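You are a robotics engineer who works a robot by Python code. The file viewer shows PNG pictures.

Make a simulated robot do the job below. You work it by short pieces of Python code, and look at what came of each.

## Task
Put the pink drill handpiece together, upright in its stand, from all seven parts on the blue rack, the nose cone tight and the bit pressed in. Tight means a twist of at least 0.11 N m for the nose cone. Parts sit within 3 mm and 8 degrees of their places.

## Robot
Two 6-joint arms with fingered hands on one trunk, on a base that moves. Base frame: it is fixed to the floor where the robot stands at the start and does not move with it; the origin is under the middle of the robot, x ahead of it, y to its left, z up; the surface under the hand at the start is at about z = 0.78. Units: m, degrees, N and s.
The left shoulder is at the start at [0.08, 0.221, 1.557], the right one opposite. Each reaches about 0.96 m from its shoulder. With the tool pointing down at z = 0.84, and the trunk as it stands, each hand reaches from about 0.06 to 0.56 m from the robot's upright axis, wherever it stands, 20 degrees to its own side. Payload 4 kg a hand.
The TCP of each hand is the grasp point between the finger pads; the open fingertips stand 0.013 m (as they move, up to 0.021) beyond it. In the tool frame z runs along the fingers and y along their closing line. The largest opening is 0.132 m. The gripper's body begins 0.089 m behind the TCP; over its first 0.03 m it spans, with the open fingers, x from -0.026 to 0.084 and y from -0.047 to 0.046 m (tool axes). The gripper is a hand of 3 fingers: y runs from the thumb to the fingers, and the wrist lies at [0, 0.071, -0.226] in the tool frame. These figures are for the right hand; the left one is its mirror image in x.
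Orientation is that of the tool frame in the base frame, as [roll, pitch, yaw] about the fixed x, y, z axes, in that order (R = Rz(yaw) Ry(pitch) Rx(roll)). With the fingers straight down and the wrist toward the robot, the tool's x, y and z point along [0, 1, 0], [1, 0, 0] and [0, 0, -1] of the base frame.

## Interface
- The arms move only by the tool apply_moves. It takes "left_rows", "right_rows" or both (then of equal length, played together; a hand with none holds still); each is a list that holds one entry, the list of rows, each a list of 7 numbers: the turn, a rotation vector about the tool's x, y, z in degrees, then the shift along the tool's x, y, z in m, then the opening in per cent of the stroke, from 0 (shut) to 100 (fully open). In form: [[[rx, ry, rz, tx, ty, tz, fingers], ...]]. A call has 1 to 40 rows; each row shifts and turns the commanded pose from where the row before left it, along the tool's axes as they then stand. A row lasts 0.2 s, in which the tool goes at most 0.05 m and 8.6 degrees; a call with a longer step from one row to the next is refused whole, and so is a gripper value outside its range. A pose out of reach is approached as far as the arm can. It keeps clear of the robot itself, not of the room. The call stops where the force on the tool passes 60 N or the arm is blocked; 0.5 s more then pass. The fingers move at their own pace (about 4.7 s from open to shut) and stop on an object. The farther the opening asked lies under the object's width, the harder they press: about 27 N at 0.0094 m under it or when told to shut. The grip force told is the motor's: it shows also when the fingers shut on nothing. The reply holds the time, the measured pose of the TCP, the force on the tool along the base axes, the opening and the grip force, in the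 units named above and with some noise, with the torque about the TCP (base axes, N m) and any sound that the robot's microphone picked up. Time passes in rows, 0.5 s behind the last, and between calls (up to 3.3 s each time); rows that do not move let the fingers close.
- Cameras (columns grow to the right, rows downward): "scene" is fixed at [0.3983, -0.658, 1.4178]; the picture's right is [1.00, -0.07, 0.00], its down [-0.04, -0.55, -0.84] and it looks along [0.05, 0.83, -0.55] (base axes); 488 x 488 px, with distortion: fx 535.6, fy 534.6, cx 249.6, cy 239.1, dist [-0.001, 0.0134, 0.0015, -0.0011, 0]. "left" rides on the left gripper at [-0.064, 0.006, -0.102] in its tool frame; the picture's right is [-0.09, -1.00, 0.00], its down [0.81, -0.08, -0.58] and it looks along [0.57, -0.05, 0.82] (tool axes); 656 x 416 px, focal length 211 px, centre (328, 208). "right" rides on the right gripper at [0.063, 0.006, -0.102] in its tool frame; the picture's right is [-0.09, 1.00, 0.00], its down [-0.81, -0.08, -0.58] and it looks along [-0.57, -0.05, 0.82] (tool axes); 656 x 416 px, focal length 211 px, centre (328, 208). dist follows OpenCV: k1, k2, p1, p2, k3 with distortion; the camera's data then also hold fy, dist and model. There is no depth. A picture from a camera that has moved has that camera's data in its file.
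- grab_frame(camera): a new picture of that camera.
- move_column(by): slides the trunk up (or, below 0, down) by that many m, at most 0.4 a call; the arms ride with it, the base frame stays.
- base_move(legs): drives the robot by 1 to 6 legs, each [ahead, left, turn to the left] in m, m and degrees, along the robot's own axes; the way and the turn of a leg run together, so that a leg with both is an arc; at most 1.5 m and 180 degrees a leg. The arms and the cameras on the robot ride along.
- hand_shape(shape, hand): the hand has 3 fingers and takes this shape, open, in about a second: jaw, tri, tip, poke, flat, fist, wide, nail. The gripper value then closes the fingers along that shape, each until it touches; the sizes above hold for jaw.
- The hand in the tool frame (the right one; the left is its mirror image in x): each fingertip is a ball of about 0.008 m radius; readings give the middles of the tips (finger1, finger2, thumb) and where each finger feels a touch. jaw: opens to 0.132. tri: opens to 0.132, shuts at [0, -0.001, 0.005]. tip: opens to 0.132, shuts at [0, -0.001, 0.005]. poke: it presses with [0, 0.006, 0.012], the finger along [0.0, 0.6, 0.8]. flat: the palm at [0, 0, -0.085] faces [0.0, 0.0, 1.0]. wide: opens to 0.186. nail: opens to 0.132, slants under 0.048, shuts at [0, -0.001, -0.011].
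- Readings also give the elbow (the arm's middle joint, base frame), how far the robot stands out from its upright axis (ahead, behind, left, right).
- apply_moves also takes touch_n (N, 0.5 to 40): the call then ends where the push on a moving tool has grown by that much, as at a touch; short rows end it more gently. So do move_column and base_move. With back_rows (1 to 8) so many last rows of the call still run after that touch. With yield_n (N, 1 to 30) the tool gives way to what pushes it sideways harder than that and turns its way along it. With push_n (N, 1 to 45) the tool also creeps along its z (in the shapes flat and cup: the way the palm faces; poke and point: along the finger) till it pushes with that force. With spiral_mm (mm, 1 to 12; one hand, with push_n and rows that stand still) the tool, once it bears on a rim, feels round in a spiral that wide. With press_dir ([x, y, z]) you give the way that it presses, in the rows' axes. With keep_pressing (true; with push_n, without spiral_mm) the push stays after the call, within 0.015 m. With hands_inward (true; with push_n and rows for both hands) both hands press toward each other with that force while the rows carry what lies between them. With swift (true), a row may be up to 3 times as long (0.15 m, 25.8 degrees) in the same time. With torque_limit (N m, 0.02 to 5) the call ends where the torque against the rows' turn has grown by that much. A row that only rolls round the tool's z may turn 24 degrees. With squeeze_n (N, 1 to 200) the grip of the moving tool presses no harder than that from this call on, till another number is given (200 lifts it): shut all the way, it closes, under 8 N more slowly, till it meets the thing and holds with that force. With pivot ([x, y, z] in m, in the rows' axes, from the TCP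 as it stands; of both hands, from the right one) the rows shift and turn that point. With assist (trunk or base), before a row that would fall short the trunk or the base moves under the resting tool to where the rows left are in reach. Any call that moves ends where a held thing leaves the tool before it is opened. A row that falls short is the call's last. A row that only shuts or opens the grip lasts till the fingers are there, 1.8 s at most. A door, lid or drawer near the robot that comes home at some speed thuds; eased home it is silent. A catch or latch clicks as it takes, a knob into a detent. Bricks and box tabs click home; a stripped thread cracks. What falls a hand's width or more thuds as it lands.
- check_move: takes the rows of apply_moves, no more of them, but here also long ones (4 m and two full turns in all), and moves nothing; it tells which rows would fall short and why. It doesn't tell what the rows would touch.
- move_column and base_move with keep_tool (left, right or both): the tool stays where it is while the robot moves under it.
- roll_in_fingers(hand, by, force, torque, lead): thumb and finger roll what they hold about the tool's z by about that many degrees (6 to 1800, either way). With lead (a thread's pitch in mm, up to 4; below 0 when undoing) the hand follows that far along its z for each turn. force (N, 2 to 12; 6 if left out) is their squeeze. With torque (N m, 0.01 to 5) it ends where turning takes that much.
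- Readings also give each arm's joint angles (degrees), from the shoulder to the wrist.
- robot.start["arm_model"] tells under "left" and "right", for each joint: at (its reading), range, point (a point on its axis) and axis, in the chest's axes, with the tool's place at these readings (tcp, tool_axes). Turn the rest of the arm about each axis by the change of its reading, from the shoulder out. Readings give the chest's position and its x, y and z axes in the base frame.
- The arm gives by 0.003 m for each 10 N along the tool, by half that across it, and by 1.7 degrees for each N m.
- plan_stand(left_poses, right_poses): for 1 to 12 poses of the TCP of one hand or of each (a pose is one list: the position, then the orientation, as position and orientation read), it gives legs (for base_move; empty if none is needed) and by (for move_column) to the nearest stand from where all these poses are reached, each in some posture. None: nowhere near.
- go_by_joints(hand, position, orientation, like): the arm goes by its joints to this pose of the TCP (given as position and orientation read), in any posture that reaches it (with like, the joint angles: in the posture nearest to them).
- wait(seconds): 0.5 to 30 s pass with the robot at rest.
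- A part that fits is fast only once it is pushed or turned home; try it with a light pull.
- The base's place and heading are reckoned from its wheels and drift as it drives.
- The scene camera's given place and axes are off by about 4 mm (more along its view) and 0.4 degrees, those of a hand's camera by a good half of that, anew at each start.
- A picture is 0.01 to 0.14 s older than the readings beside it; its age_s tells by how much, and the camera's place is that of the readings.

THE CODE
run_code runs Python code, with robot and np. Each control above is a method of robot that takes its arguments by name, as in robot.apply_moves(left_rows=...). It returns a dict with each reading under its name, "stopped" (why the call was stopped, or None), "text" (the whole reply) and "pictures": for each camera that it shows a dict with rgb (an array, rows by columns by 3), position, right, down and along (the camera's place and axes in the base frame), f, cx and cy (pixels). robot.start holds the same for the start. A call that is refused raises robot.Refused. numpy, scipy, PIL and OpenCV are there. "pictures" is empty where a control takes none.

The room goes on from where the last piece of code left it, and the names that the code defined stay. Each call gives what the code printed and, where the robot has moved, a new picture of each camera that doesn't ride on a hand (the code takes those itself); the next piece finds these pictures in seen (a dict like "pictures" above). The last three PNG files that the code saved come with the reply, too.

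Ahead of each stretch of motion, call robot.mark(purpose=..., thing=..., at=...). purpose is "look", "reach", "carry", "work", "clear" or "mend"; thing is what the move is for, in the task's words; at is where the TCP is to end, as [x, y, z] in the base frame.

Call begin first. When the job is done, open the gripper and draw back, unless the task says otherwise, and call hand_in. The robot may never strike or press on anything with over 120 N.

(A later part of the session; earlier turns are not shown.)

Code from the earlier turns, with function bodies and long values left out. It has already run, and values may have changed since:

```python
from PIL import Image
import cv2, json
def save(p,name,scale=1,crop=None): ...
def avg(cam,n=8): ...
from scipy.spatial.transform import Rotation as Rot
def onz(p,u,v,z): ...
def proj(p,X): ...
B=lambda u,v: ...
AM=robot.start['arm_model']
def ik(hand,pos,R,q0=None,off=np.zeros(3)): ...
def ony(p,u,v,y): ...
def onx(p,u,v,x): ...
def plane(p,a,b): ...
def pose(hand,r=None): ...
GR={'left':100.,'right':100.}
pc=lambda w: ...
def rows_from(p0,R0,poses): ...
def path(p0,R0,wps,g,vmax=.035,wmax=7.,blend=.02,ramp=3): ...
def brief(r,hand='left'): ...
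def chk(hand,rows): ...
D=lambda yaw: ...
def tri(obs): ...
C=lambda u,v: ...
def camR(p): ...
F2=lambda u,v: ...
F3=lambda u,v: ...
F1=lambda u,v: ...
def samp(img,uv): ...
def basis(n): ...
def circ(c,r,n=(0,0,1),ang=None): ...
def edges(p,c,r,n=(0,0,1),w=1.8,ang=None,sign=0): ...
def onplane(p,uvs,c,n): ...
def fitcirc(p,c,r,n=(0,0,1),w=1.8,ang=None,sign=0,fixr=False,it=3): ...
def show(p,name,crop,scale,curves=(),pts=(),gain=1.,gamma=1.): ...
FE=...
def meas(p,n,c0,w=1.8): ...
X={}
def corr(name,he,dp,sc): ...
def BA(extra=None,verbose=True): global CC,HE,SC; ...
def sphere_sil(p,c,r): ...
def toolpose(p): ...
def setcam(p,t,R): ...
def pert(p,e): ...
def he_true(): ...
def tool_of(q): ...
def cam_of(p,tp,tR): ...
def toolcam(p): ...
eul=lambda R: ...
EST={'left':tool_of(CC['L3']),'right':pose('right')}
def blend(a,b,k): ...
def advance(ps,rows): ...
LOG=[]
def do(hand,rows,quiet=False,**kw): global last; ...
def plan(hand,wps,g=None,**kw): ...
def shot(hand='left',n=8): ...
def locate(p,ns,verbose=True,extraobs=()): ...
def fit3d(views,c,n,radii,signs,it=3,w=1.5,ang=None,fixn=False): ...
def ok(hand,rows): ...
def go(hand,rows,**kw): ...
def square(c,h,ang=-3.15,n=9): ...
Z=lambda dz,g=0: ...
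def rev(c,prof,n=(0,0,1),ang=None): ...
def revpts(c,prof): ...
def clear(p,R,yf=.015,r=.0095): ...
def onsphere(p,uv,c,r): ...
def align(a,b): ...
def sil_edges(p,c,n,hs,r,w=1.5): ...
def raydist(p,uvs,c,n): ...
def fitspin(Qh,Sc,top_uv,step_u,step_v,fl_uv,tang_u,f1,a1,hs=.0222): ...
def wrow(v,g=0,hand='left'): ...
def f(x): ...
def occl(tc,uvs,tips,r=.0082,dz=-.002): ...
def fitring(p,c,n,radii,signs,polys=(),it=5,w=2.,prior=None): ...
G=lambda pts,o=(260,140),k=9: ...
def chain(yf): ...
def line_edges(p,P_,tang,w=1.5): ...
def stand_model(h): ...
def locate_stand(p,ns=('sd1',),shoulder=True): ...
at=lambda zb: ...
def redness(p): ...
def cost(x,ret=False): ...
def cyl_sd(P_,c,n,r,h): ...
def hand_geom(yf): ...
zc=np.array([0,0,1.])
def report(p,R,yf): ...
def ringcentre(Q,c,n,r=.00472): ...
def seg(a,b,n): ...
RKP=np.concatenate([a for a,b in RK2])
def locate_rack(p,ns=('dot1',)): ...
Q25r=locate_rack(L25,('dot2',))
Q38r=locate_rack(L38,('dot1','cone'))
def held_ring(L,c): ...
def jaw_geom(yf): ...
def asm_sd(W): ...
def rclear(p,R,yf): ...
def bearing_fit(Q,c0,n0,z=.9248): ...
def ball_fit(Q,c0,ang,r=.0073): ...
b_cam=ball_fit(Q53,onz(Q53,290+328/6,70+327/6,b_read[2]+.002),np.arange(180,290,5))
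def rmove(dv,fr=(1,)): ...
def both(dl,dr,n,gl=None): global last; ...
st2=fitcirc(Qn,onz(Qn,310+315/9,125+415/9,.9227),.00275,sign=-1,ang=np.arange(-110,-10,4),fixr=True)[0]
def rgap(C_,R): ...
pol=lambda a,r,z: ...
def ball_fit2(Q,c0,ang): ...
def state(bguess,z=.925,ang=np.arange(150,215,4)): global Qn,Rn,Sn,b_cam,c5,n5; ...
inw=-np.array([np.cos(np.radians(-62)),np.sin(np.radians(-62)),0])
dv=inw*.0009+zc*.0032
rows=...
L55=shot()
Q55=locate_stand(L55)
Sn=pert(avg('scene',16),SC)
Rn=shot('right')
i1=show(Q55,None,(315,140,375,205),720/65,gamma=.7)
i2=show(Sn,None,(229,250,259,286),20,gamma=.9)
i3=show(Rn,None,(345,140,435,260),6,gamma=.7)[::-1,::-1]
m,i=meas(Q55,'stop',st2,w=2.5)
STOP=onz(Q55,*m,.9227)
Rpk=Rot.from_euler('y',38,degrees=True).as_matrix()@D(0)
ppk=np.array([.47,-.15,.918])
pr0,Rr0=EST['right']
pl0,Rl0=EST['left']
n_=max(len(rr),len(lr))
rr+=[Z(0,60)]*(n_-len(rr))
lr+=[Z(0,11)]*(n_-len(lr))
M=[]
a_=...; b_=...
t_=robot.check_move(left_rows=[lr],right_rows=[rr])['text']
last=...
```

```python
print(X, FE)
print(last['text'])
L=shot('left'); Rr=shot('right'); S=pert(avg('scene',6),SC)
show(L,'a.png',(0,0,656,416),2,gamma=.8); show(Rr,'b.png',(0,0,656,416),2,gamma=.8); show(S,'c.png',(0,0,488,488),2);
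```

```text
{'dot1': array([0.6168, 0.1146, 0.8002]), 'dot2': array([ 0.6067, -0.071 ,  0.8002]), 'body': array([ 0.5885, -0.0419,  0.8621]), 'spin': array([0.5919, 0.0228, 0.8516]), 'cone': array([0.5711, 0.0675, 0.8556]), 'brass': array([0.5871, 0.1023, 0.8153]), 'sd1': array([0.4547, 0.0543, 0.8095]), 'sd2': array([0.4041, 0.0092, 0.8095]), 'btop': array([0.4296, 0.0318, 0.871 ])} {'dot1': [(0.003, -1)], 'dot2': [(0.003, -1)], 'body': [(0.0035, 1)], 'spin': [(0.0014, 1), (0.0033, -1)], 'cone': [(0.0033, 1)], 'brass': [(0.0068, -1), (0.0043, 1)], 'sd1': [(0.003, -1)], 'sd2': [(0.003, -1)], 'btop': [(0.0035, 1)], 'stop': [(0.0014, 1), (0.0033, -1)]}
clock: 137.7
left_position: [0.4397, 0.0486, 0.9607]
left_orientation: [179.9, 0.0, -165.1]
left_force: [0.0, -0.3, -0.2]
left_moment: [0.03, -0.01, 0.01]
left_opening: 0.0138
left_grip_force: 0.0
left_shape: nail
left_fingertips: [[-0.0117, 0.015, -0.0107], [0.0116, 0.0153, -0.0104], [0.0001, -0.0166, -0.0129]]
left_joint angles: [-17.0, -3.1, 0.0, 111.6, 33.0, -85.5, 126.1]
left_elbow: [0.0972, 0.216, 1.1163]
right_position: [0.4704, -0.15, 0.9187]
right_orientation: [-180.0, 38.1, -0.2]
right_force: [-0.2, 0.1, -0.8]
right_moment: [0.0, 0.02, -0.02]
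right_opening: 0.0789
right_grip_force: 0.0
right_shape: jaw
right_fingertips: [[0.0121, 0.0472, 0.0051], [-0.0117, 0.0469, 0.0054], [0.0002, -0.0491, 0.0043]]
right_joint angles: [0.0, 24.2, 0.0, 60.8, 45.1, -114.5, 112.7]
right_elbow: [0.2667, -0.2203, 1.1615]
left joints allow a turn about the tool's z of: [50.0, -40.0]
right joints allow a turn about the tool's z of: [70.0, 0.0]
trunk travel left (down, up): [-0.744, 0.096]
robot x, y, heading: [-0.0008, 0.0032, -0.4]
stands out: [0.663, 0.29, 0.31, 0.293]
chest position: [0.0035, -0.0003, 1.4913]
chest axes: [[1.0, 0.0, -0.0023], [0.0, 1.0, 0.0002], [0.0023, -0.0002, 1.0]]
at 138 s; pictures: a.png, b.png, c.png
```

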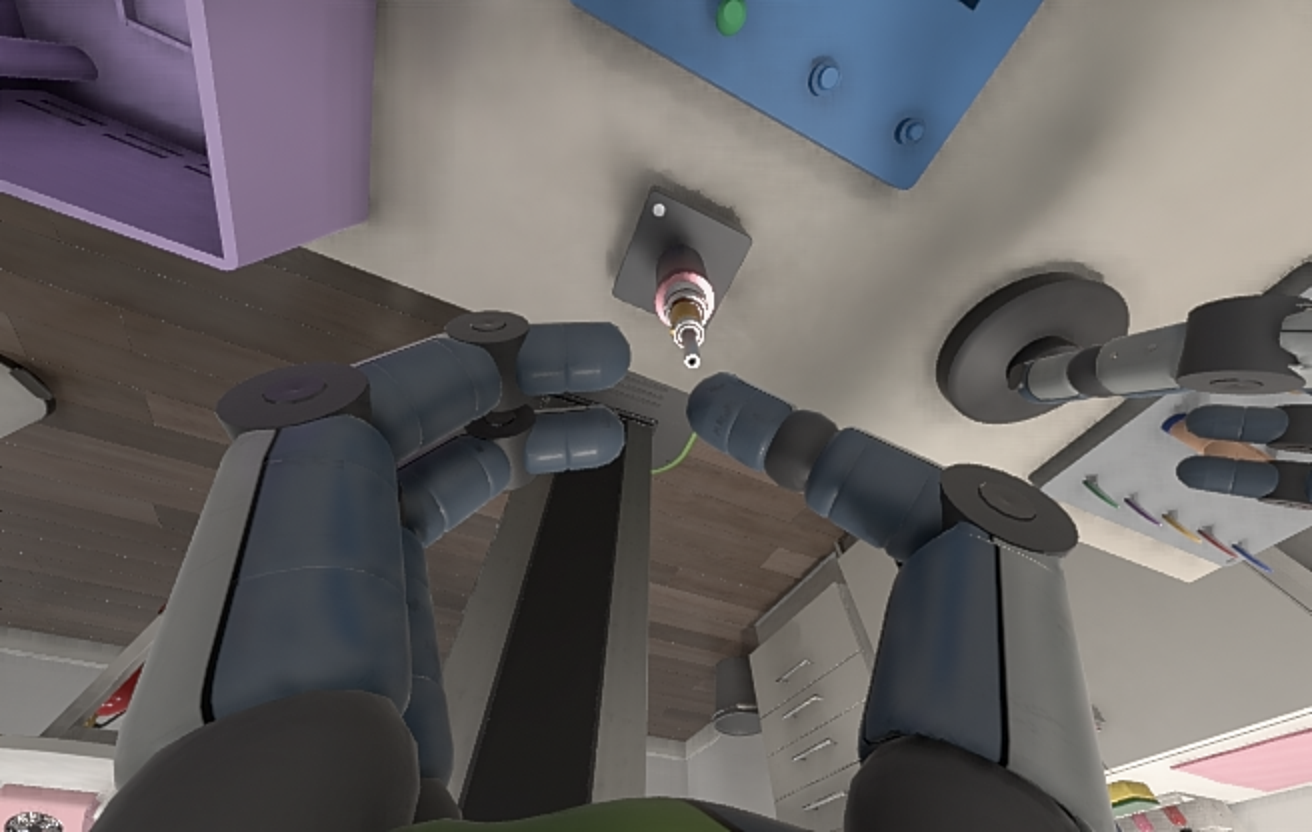

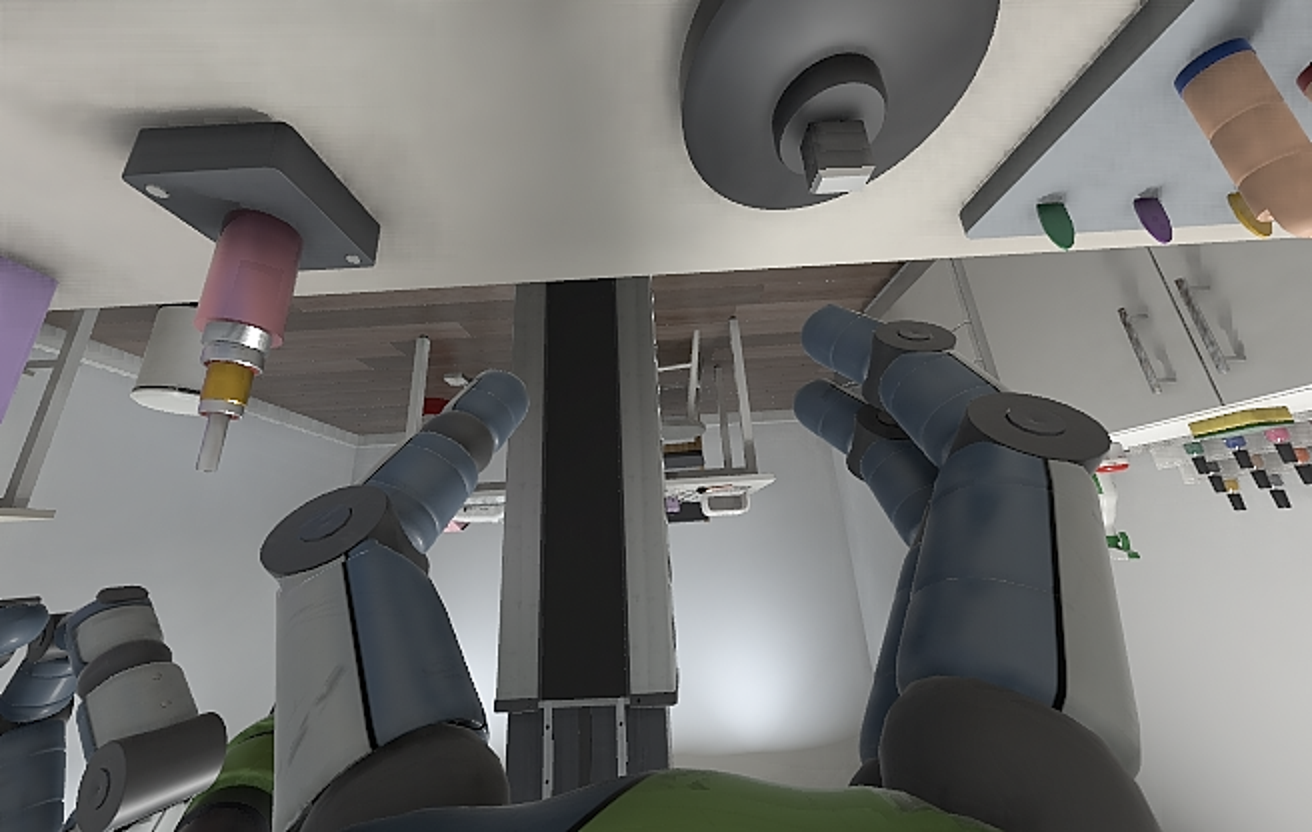

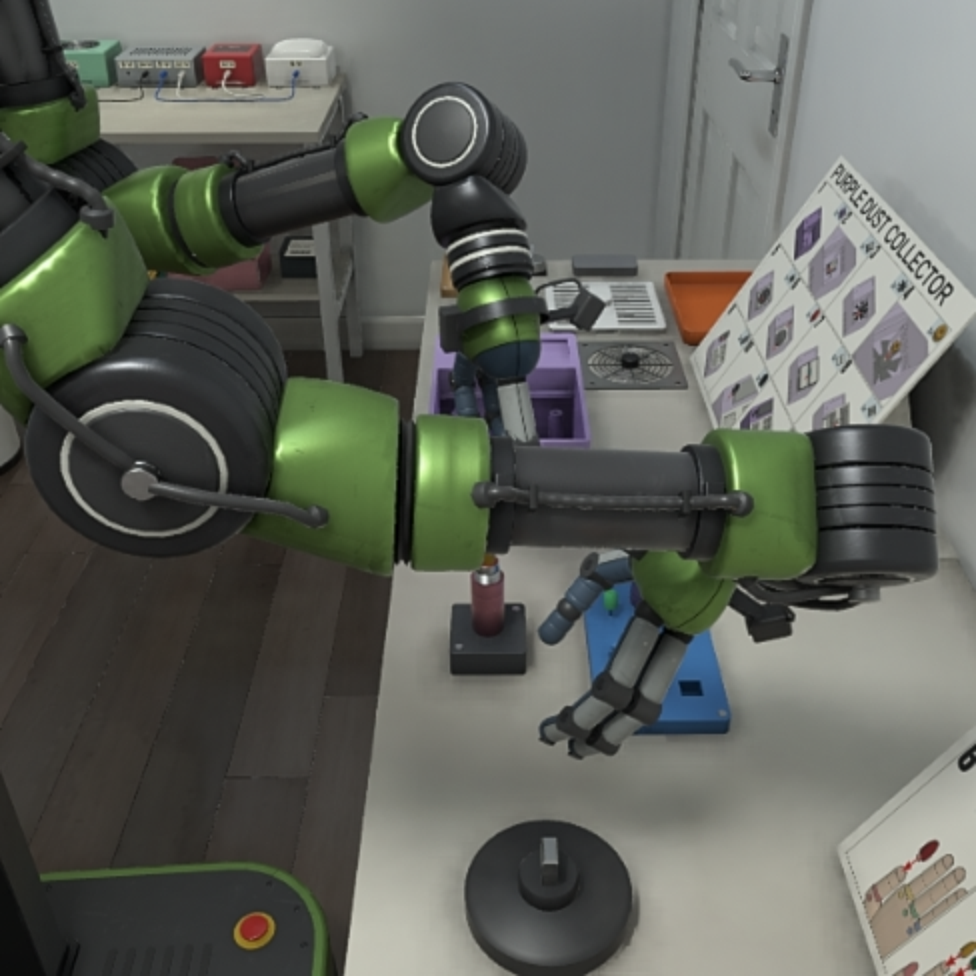

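```python
np.set_printoptions(precision=4,suppress=True,linewidth=160)
for yaw in (200,215,225,230,235,240):
    q,e=ik('left',(0.5711,0.0675,0.817),D(yaw)); print('rack',yaw,q.round(0),round(e,2))
for up in (0,.05,.07,.09):
    q=None; out=[]
    for yaw in range(235,-125,-20):
        q,e=ik('left',(0.4292,0.0318,0.882),D(yaw),q,np.array([0,0,up])); out.append((yaw,int(q[3]),int(q[5]),int(q[6]),round(e,1)))
    print(up,[tuple(map(float,o)) for o in out])
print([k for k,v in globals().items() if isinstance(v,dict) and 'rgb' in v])
print(AM['left']['range'])
```

```text
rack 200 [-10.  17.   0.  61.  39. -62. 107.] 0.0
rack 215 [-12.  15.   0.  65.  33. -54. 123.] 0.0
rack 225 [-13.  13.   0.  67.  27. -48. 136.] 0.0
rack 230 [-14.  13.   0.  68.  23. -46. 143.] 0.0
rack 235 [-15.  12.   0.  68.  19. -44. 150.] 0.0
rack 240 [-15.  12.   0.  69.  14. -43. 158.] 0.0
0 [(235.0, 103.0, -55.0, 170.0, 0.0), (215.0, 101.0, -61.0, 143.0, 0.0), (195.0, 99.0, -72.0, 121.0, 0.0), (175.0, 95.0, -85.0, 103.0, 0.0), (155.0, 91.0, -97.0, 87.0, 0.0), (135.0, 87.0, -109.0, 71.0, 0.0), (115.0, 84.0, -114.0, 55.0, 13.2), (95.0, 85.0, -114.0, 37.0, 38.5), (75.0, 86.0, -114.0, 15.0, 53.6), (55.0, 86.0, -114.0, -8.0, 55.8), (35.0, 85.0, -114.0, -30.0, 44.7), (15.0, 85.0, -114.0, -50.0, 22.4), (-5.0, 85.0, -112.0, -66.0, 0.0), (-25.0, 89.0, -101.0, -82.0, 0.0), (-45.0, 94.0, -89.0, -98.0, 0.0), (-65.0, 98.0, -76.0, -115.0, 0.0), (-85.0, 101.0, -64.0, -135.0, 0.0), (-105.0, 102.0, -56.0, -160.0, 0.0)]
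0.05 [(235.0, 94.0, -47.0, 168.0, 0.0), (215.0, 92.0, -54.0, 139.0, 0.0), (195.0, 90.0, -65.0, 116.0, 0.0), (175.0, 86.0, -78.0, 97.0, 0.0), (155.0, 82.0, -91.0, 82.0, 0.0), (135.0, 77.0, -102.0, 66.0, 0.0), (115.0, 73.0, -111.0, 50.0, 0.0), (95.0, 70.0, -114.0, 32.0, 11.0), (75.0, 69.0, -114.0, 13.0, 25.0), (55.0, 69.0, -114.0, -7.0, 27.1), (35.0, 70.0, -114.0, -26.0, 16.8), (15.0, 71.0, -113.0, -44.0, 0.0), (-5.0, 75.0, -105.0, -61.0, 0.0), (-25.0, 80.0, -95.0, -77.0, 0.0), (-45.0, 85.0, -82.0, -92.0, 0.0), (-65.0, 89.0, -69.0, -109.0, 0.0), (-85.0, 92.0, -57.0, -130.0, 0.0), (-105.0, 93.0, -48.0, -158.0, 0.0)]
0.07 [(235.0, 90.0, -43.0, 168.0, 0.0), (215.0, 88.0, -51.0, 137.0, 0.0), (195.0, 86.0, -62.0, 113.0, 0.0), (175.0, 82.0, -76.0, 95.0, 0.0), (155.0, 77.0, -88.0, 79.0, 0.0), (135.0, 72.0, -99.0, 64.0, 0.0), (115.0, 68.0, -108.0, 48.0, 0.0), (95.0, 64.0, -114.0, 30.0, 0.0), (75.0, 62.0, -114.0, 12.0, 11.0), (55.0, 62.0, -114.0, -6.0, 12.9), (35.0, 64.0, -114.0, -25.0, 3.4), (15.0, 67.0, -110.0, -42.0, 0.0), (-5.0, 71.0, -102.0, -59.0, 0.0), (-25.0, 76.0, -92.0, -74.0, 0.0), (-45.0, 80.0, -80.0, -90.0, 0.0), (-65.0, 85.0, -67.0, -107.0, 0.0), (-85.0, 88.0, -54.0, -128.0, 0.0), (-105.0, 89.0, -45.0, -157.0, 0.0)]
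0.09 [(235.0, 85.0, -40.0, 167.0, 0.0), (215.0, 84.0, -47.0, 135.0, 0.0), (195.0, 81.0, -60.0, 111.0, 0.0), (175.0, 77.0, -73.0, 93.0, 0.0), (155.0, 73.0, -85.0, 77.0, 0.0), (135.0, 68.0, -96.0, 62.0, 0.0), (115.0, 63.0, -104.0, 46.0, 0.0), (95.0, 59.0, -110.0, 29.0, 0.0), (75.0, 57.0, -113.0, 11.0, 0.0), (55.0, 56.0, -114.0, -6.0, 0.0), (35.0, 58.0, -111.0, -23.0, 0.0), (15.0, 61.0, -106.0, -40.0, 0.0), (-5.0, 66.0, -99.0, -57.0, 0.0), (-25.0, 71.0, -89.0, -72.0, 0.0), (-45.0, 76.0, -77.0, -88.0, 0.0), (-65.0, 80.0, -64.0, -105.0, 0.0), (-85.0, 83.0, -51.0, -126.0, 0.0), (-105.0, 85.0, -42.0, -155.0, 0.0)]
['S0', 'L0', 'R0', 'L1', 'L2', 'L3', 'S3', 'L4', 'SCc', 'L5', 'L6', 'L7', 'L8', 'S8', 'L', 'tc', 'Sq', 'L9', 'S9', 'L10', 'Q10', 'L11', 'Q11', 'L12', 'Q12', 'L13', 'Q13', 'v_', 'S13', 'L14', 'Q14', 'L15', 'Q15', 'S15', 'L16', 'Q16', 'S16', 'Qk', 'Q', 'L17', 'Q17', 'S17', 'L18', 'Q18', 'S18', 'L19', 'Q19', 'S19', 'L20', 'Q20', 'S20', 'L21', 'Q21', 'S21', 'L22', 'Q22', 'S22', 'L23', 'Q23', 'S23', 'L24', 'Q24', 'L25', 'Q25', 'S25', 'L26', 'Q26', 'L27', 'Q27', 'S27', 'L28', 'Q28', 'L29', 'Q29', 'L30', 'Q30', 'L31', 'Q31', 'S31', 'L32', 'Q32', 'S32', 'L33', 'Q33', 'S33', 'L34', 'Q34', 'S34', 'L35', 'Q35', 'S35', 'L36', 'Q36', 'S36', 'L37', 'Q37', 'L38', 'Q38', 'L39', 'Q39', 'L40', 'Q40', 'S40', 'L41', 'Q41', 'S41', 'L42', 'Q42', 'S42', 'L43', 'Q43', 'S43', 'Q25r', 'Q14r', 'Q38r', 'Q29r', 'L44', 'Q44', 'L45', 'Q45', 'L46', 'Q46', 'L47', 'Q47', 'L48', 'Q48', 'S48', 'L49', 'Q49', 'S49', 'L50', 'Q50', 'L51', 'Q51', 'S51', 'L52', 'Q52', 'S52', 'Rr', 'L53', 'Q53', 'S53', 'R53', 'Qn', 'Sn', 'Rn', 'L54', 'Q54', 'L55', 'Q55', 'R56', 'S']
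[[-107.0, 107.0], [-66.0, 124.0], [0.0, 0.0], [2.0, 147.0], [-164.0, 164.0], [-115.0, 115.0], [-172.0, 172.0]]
at 138 s; pictures: none, as the robot has not moved
```

```python
cb=np.array([.5711,.0675,.7997])
prof=[(0,.014),(.02,.014),(.0559,.006)]
ims=[]
for nm in ['Q25r','Q29r','Q38r','Q44','Q45','Q14r','S13','S43']:
    Q=globals()[nm]; uv=proj(Q,cb+[0,0,.028]); d=np.linalg.norm(Q['position']-cb); h=int(Q['f']*.055/d)
    print(nm,uv,h,Q['position'])
    c=(int(uv[0])-h,int(uv[1])-h,int(uv[0])+h,int(uv[1])+h)
    im=show(Q,None,c,400/(2*h),rev(cb,prof,ang=np.arange(0,360,20)),gamma=.7); ims.append(cv2.resize(im,(400,400)))
Image.fromarray(np.vstack([np.hstack(ims[:4]),np.hstack(ims[4:])])).save('a.png')
```

```text
Q25r [94.555  54.7991] 71 [ 0.6001 -0.0208  0.9321]
Q29r [137.5107 224.0629] 80 [ 0.652  -0.0018  0.8959]
Q38r [356.1731 273.4957] 86 [0.6393 0.1268 0.8984]
Q44 [142.2027 182.87  ] 90 [ 0.6065 -0.0136  0.8928]
Q45 [144.4865 178.8994] 90 [ 0.6054 -0.0126  0.8938]
Q14r [264.0911 239.8411] 73 [0.6549 0.0122 0.9222]
S13 [323.794  288.0608] 30 [ 0.3975 -0.6563  1.4141]
S43 [323.794  288.0608] 30 [ 0.3975 -0.6563  1.4141]
at 138 s; pictures: a.png
```

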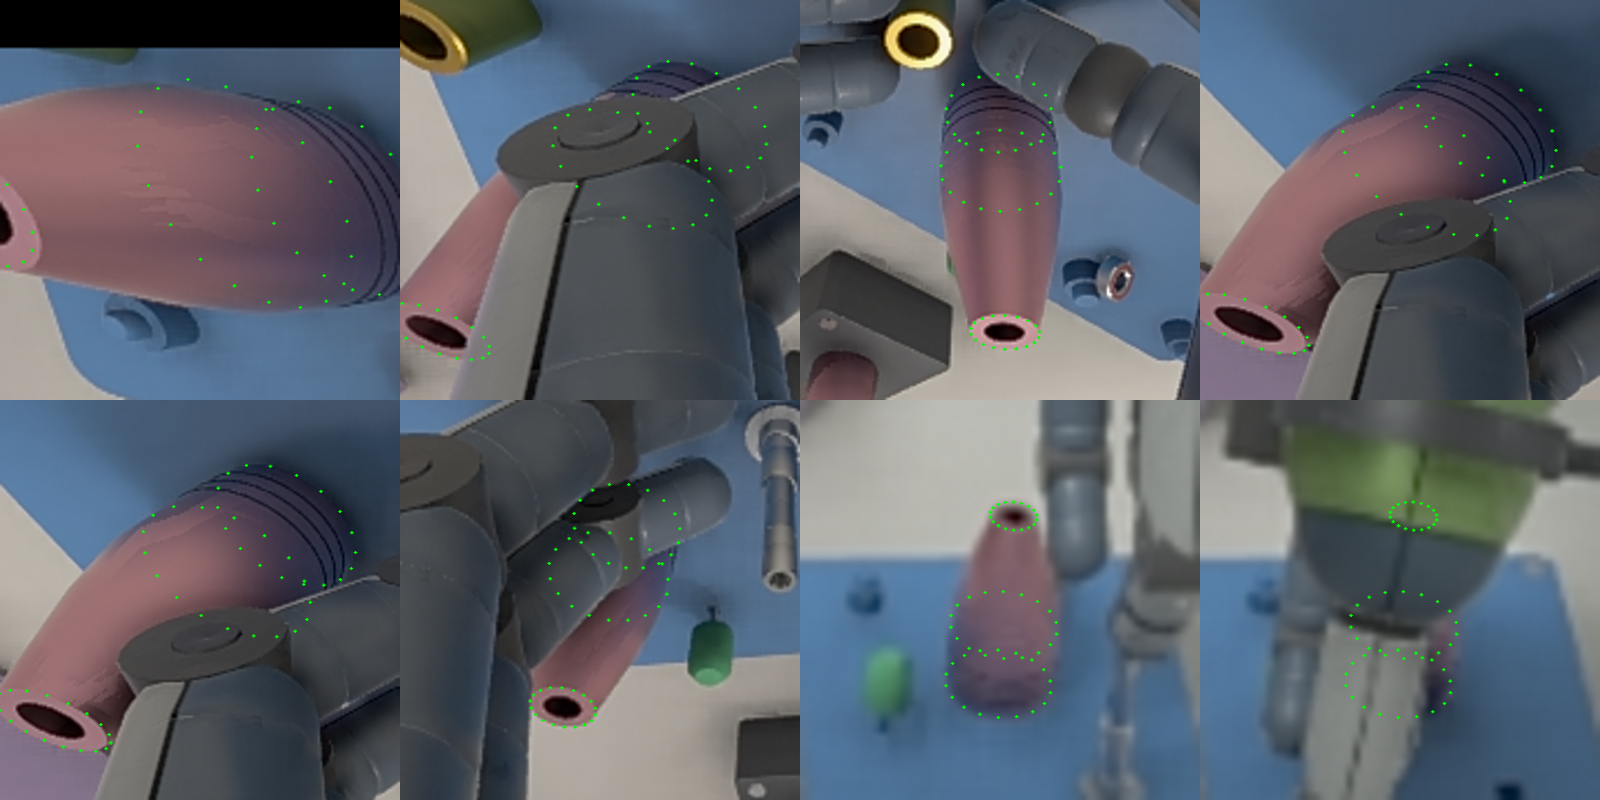

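```python
Q=Q38r
prof=[(0,.0138),(.005,.0138),(.01,.0138),(.015,.0137),(.02,.0133),(.025,.0128),(.03,.012),(.035,.011),(.04,.01),(.045,.0088),(.05,.0074),(.0559,.0059)]
a=show(Q,None,(320,210,392,340),8,gamma=.6)
b=show(Q,None,(320,210,392,340),8,rev(cb,prof,ang=np.arange(0,360,10)),gamma=.6)
Image.fromarray(np.hstack([a,b])).save('a.png')
Q=Q25r
a=show(Q,None,(0,0,200,110),6,gamma=.6)
b=show(Q,None,(0,0,200,110),6,rev(cb,prof,ang=np.arange(0,360,10)),gamma=.6)
Image.fromarray(np.vstack([a,b])).save('b.png')
for i,r in enumerate(LOG[:14]): print(i,r['clock'],r['left_position'],r['left_orientation'],r['left_opening'],r['left_grip_force'],r['left_fingertips'],r['left_force'],r['left_shape'])
```

```text
0 9.6 [0.5883, -0.0438, 0.8556] [179.9, 0.1, 176.8] 0.0427 0.1 [[-0.012, 0.0294, 0.0059], [0.0115, 0.0302, 0.006], [-0.0006, -0.0297, 0.0041]] [0.2, -0.6, -0.3] jaw
1 11.5 [0.5878, -0.0436, 0.8554] [179.8, 0.1, 176.8] 0.0427 0.0 [[-0.012, 0.0294, 0.0059], [0.0115, 0.0302, 0.006], [-0.0006, -0.0297, 0.0041]] [-0.4, -0.7, -0.4] jaw
2 19.6 [0.5899, -0.0425, 0.8404] [179.7, -0.1, 176.9] 0.0206 13.5 [[-0.0123, 0.016, 0.0051], [0.0109, 0.018, 0.0043], [0.0001, -0.018, 0.0028]] [0.6, -0.3, 0.0] jaw
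3 22.8 [0.4309, 0.0304, 0.8781] [-179.7, -0.2, 177.2] 0.0202 15.6 [[-0.0123, 0.016, 0.0051], [0.0109, 0.018, 0.0043], [0.0008, -0.0182, 0.0034]] [0.4, 0.8, -1.7] jaw
4 26.0 [0.4315, 0.0315, 0.8498] [179.8, -0.2, 176.8] 0.0211 16.1 [[-0.0121, 0.0161, 0.0037], [0.0114, 0.017, 0.0042], [0.0003, -0.0189, 0.0039]] [0.4, -0.2, -3.7] jaw
5 26.8 [0.4315, 0.0317, 0.8501] [179.8, -0.2, 176.8] 0.0209 16.1 [[-0.0121, 0.0145, 0.0045], [0.0114, 0.017, 0.0042], [0.0003, -0.0189, 0.0039]] [2.1, -1.7, -6.5] jaw
6 30.9 [0.593, 0.0221, 0.8804] [-179.8, 0.3, 177.3] 0.0192 0.1 [[-0.0121, 0.0173, 0.0045], [0.0118, 0.0181, 0.0048], [-0.0005, -0.0193, 0.0034]] [-0.3, -0.3, -1.2] tri
7 36.1 [0.5925, 0.023, 0.8666] [179.7, 0.2, 177.2] 0.0129 0.1 [[-0.0116, 0.0149, 0.0053], [0.0117, 0.0146, 0.0053], [0.0003, -0.0151, 0.0038]] [0.8, 0.6, 0.1] tip
8 38.1 [0.599, 0.0219, 0.8215] [179.9, -0.1, 164.6] 0.0167 0.1 [[-0.0121, 0.0168, 0.0051], [0.0117, 0.0168, 0.0057], [0.0007, -0.0169, 0.0041]] [-0.4, -0.5, 0.4] tip
9 39.9 [0.5995, 0.0223, 0.8202] [179.9, -0.1, 164.7] 0.0004 9.9 [[-0.0118, 0.0026, 0.0028], [0.0127, 0.0099, 0.0047], [-0.0014, -0.0064, 0.0032]] [-0.4, 1.1, 0.3] tip
10 43.8 [0.4353, 0.0292, 0.9138] [174.7, -3.3, 164.9] 0.0 9.6 [[-0.0118, 0.0026, 0.0028], [0.0119, 0.0087, 0.0054], [-0.0004, -0.0065, 0.0022]] [-0.2, 0.1, -0.1] tip
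11 44.9 [0.4392, 0.0284, 0.9028] [175.9, -1.6, 164.7] 0.0 9.7 [[-0.0118, 0.0026, 0.0028], [0.0119, 0.0087, 0.0054], [-0.0004, -0.0065, 0.0022]] [0.5, -0.5, 0.0] tip
12 47.1 [0.4387, 0.0295, 0.8919] [175.9, -1.6, 164.7] 0.0 10.2 [[-0.0118, 0.0026, 0.0028], [0.0123, 0.0085, 0.0041], [-0.0001, -0.0055, 0.0026]] [0.2, -0.3, 0.4] tip
13 48.7 [0.4385, 0.029, 0.8877] [175.9, -1.5, 164.7] 0.0 4.7 [[-0.0117, 0.0041, 0.0031], [0.0111, 0.0064, 0.0029], [-0.0002, -0.0033, 0.0015]] [0.5, 2.2, 1.1] tip
at 138 s; pictures: a.png, b.png
```

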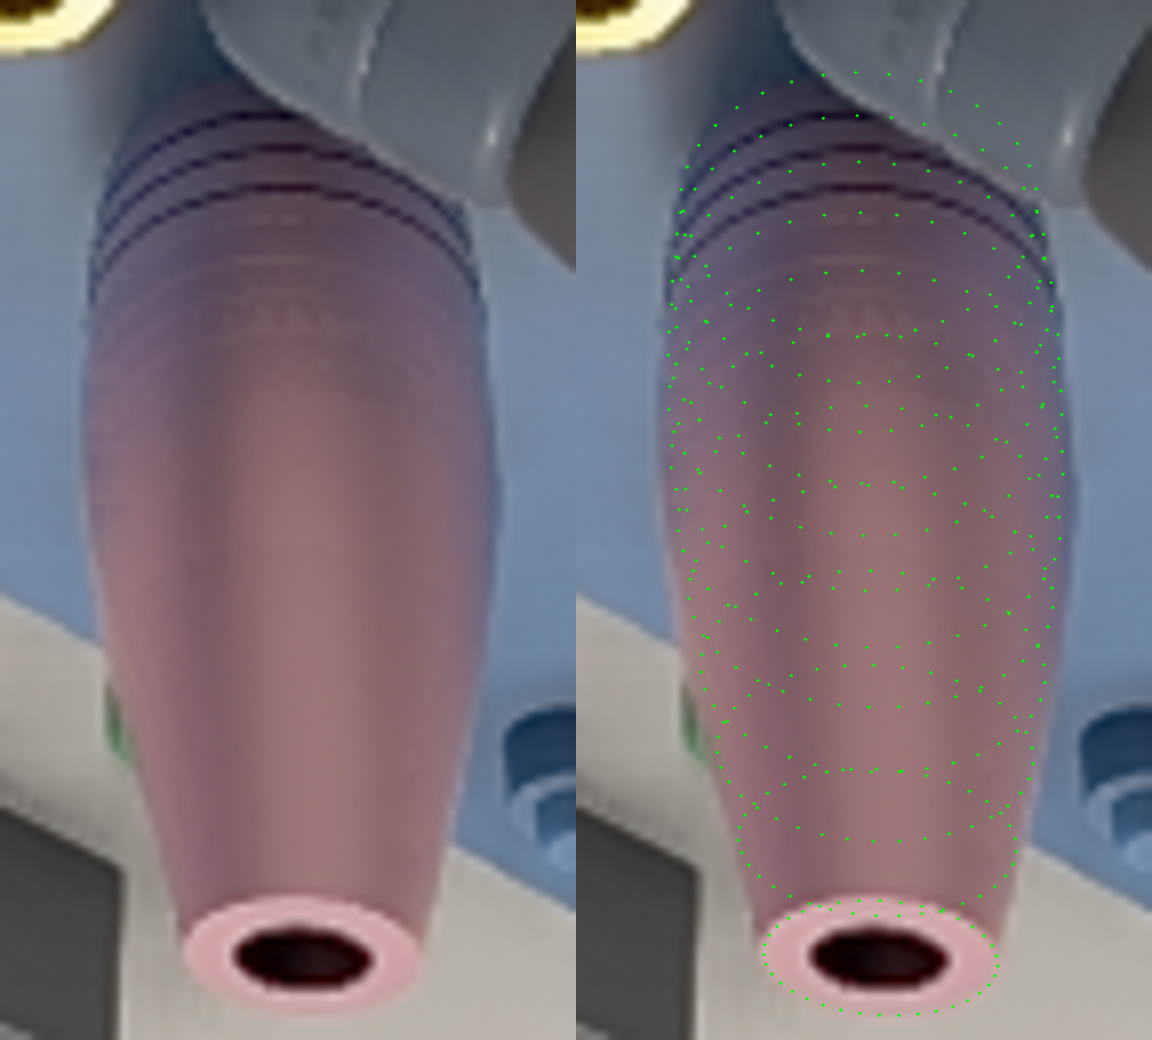

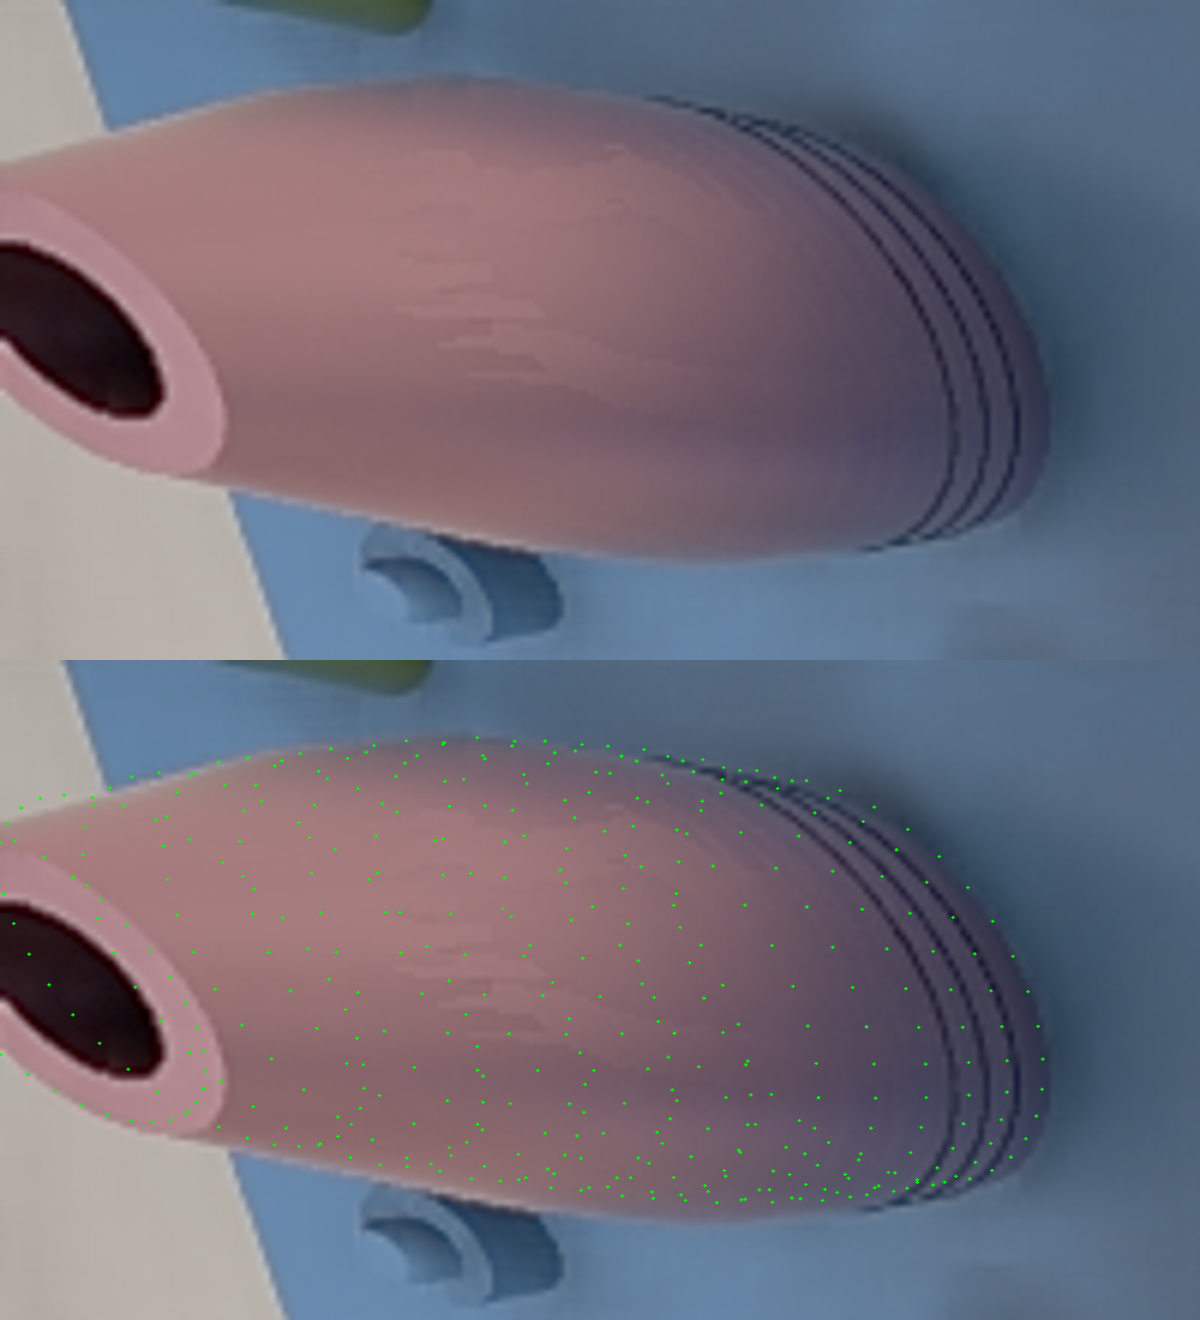

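```python
YC=230
RC=D(YC)@Rot.from_rotvec(np.radians([-1.7,0,0])).as_matrix()
offC=np.array([0,-.0015,.0025])   # placeholder: cone axis in the tool frame at ball height
# three-point geometry: thumb at -(r+rb)+yc, fingers at yc+sqrt((r+rb)^2-12^2)
for rb in (6,6.5,7,8):
    a=14.1+rb; b=np.sqrt(a*a-144); print(rb,'half span',(a+b)/2,'yc',(a-b)/2-.5)
offC=np.array([-.0002,.0014,.0025])
PG=cb+[0,0,.0158]-RC@offC; print(PG)
robot.mark(purpose='reach',thing='nose cone',at=[float(v) for v in PG])
last=robot.hand_shape(shape='tip',hand='left'); GR['left']=100; brief(last)
rows=plan('left',[(np.array([.53,.062,.945]),D(218)),(PG+[0,0,.085],RC),(PG+[0,0,.056],RC)],g=31,vmax=.022,wmax=5)
print(len(rows)); go('left',rows)
L57=shot('left'); show(L57,'a.png',(0,0,656,416),2,rev(cb,[(0,.014),(.0559,.006)],ang=np.arange(0,360,15)),pts=[X['dot1'],X['dot2'],X['sd1']],gamma=.8);
```

```text
6 half span 18.112412790226013 yc 1.487587209773988
6.5 half span 18.67197706638044 yc 1.4280229336195625
7 half span 19.227701308526356 yc 1.3722986914736452
8 half span 20.329143279419714 yc 1.2708567205802872
[0.5721 0.0664 0.818 ]
t 138.6 stop: None | pos [0.4396, 0.0486, 0.9607] ori [179.9, 0.0, -165.1] F [0.1, -0.2, -0.1] M [0.0, -0.05, 0.0] open 0.1299 grip 0.2
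12
t 141.4 stop: None | pos [0.5699, 0.067, 0.8725] ori [177.9, 0.0, -130.1] F [0.9, 0.3, 0.2] M [0.0, -0.04, 0.04] open 0.0413 grip 0.1
   meas-pred mm [-2.2  0.6 -1.5] tips [[-0.0129, 0.0277, 0.0056], [0.0125, 0.0276, 0.0046], [0.0001, -0.0289, 0.003]]
at 141 s; pictures: scene, a.png
```

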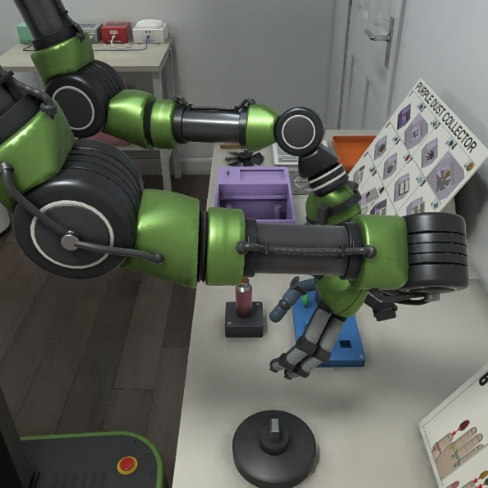

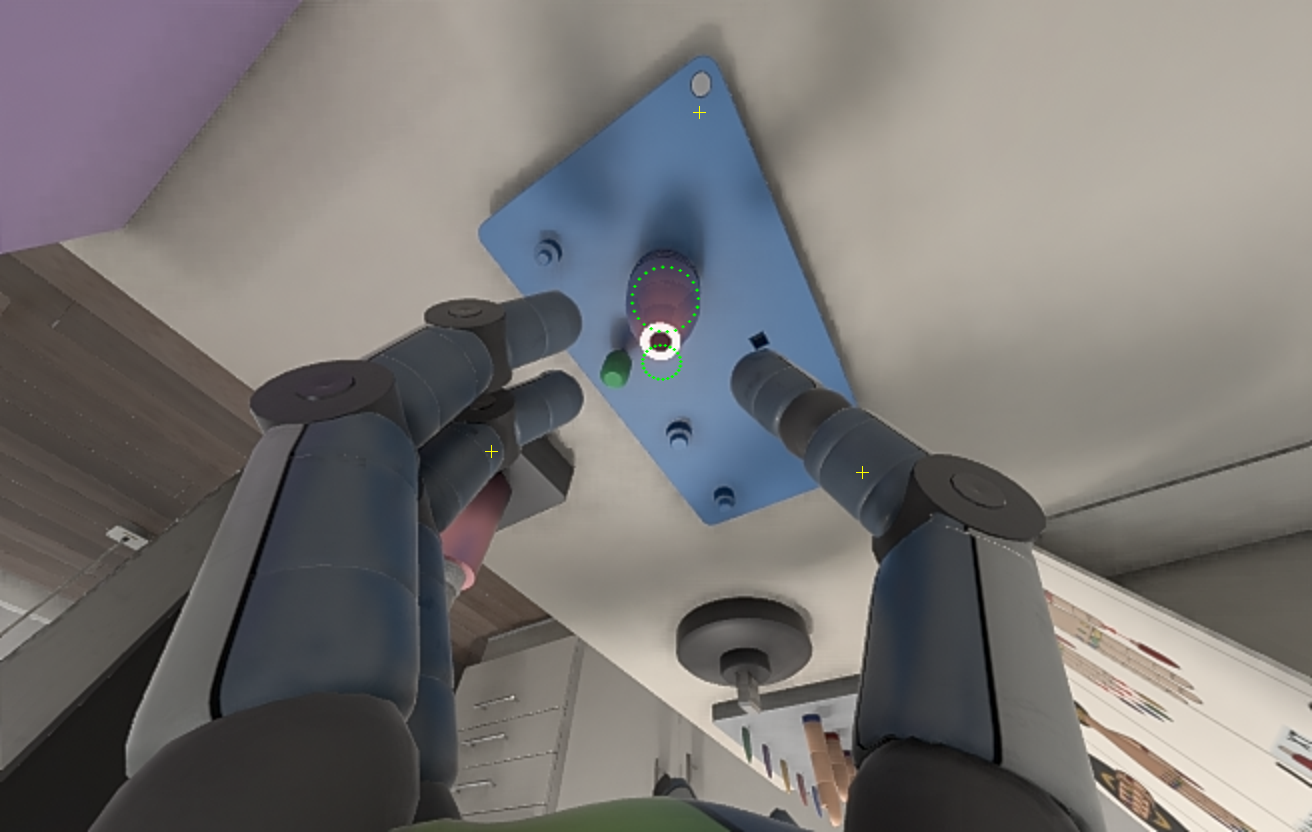

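```python
Q57=locate_rack(L57,('dot1','cone'))
print('cone top',onz(Q57,meas(Q57,'cone',X['cone'])[0],.8556),meas(Q57,'cone',X['cone'])[1])
BIT=np.array([.5375,.0506,.7997])
show(Q57,'a.png',(220,10,450,280),4.5,rev(cb,[(0,.0141),(.0559,.006),(.0559,.0033)],ang=np.arange(0,360,10))+rev(BIT,[(.0236,.0035),(.009,.005)],ang=np.arange(0,360,20))+[RKP],pts=[X['dot1']],gamma=.7);
print(EST['left'][0],pose('left')[0])
```

```text
rack locate [-0.43  0.94 -0.53  0.01 -0.06 -0.1 ] 87 0.29 tool [0.57   0.0665 0.8738] [ 178.     -0.03 -129.96]
Traceback (most recent call last):
  File "code108", line 2, in <module>
    print('cone top',onz(Q57,meas(Q57,'cone',X['cone'])[0],.8556),meas(Q57,'cone',X['cone'])[1])
                     ~~~^^^^^^^^^^^^^^^^^^^^^^^^^^^^^^^^^^^^^^^^^
TypeError: onz() missing 1 required positional argument: 'z'
at 141 s; pictures: none, as the robot has not moved
```

```python
print('cone top',onz(Q57,*meas(Q57,'cone',X['cone'])[0],.8556),meas(Q57,'cone',X['cone'])[1])
BIT=np.array([.5375,.0506,.7997])
show(Q57,'a.png',(220,10,450,280),4.5,rev(cb,[(0,.0141),(.0559,.006),(.0559,.0033)],ang=np.arange(0,360,10))+rev(BIT,[(.0236,.0035),(.009,.005)],ang=np.arange(0,360,20))+[RKP],pts=[X['dot1']],gamma=.7);
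print(EST['left'][0],pose('left')[0])
```

```text
cone top [0.5711 0.0676 0.8556] [(6.67, 0.09)]
[0.5716 0.0665 0.8736] [0.5699 0.067  0.8725]
at 141 s; pictures: a.png
```

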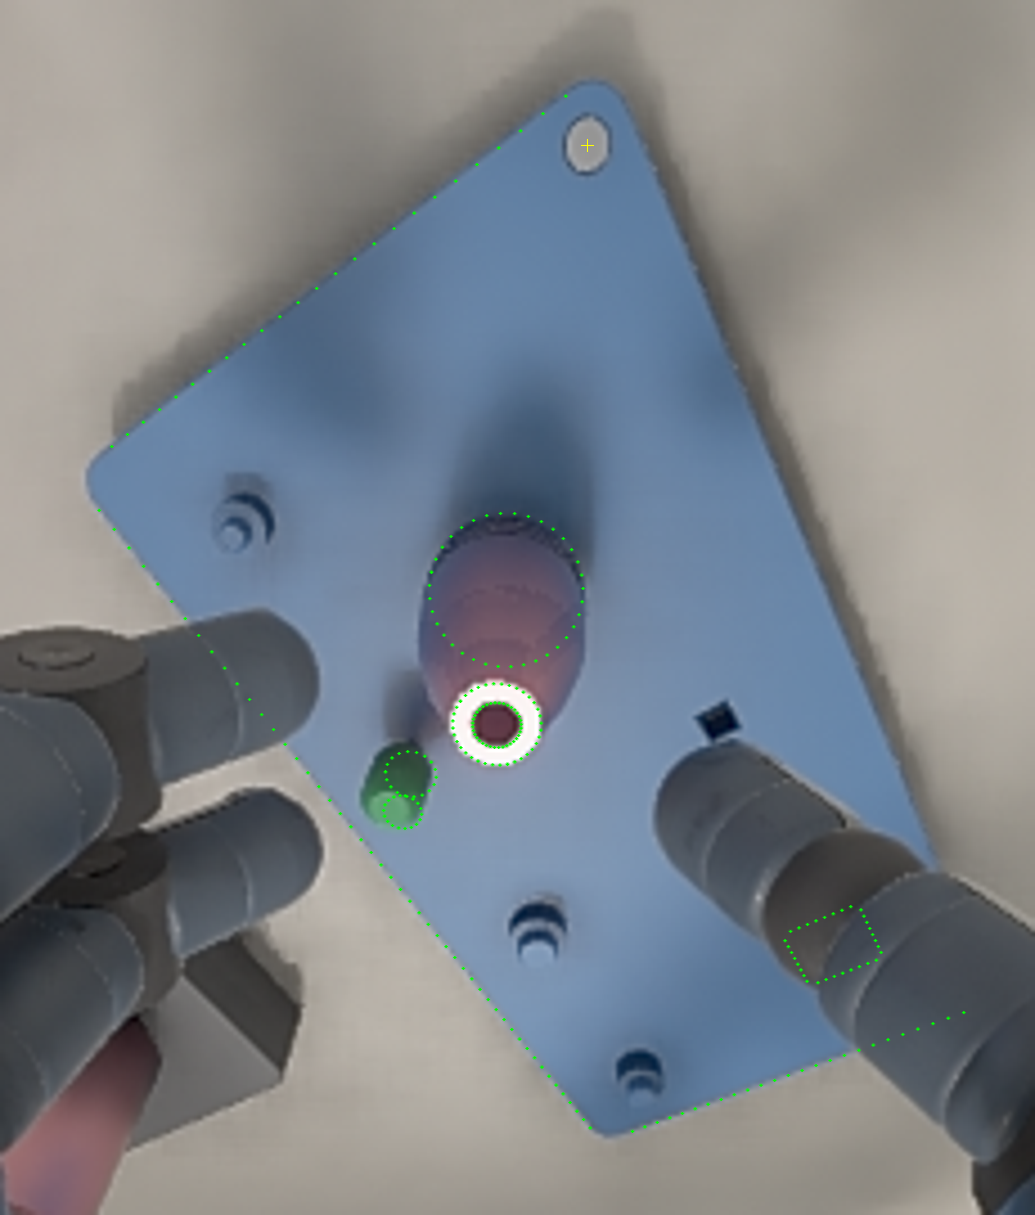

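```python
EST['left']=tool_of(Q57)
rows=plan('left',[(PG+[0,0,.035],RC),(PG,RC)],g=31,vmax=.012,wmax=5,blend=.01,ramp=2)
rows+=[Z(0,0)]
print(len(rows)); go('left',rows,squeeze_n=14)
L58=shot('left'); Q58=locate_rack(L58,('dot2',)) if False else cam_of(L58,*blend(L58['est'],toolpose(L58),.4))
show(Q58,'a.png',(0,0,656,416),2,rev(cb,[(0,.0141),(.0559,.006),(.0559,.0033)],ang=np.arange(0,360,10))+[RKP],pts=[X['dot1'],X['dot2'],X['sd1']],gamma=.7);
```

```text
8
t 145.1 stop: None | pos [0.5741, 0.0662, 0.8172] ori [178.5, -0.2, -130.0] F [0.7, 0.4, 0.4] M [0.02, 0.05, 0.0] open 0.0221 grip 11.8
   meas-pred mm [ 2.  -0.2 -0.8] tips [[-0.012, 0.0175, 0.005], [0.0123, 0.0172, 0.0052], [-0.0003, -0.0179, 0.0019]]
   > left_touch: [[-0.0068, 0.015, 0.0034], [0.0091, 0.0124, 0.0056], [-0.0011, -0.012, 0.0028]]
at 145 s; pictures: scene, a.png
```

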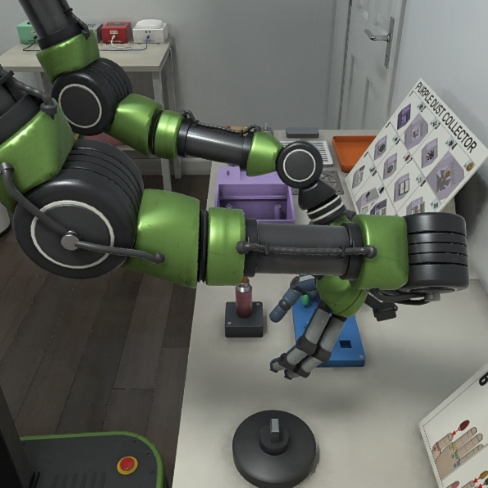

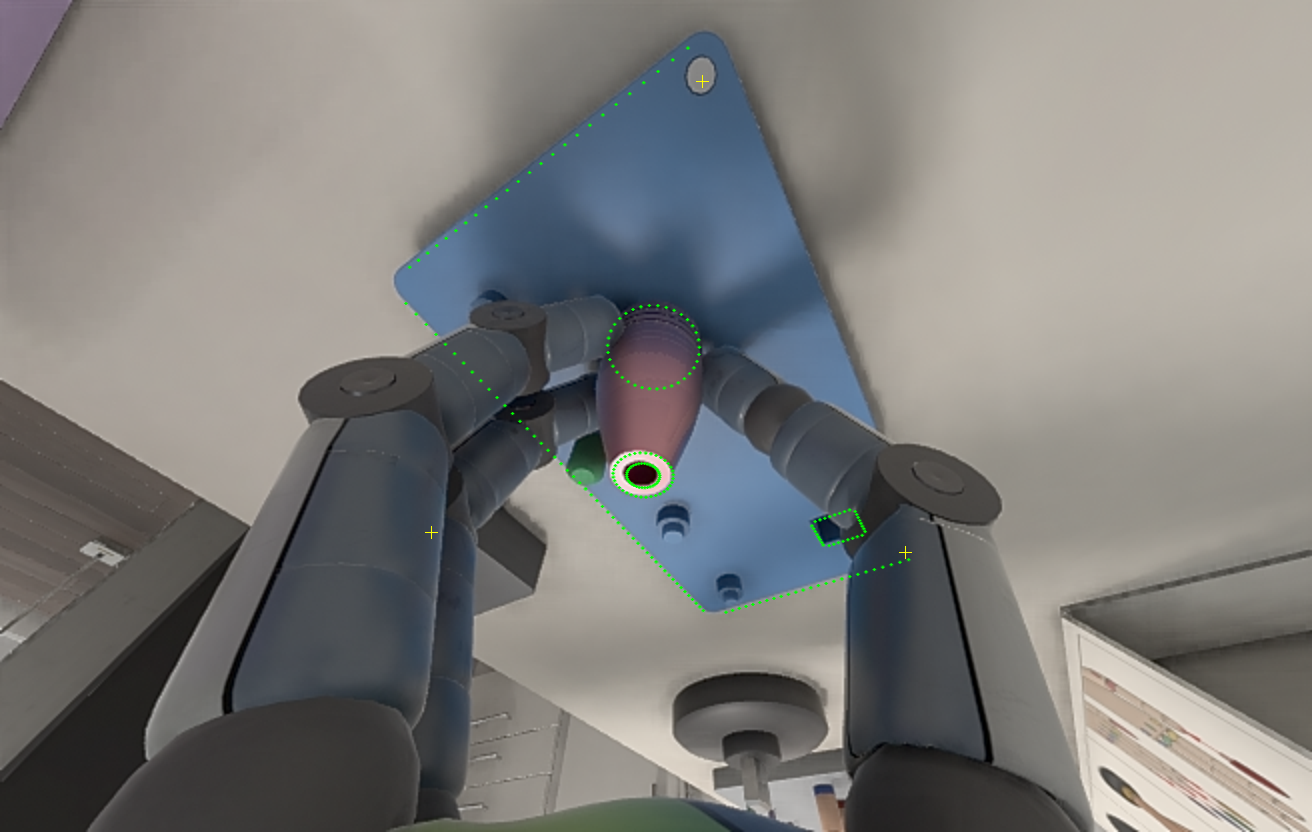

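```python
L58b=dict(L58); L58b['est']=blend(L58['est'],toolpose(L58),1.0)
Q58=locate_rack(L58b,('dot1',))
print('cone top',onz(Q58,*meas(Q58,'cone',X['cone']+[.001,0,0],w=2.5)[0],.8556))
a=show(Q58,None,(285,140,365,260),9,gamma=.55)
b=show(Q58,None,(285,140,365,260),9,rev(cb,[(0,.0141),(.0559,.006),(.0559,.0033)],ang=np.arange(0,360,10))+[RKP],gamma=.55)
Image.fromarray(np.hstack([a,b])).save('a.png')
show(Q58,'b.png',(180,0,460,320),3.5,rev(cb,[(0,.0141),(.0559,.006),(.0559,.0033)],ang=np.arange(0,360,10))+[RKP],pts=[X['dot1'],X['dot2'],X['sd1']],gamma=.7);
```

```text
rack locate [ 0.51  2.36  1.21 -0.   -0.11 -0.04] 95 0.37 tool [0.5727 0.0661 0.8177] [ 178.57   -0.22 -129.98]
cone top [0.5705 0.067  0.8556]
at 145 s; pictures: a.png, b.png
```

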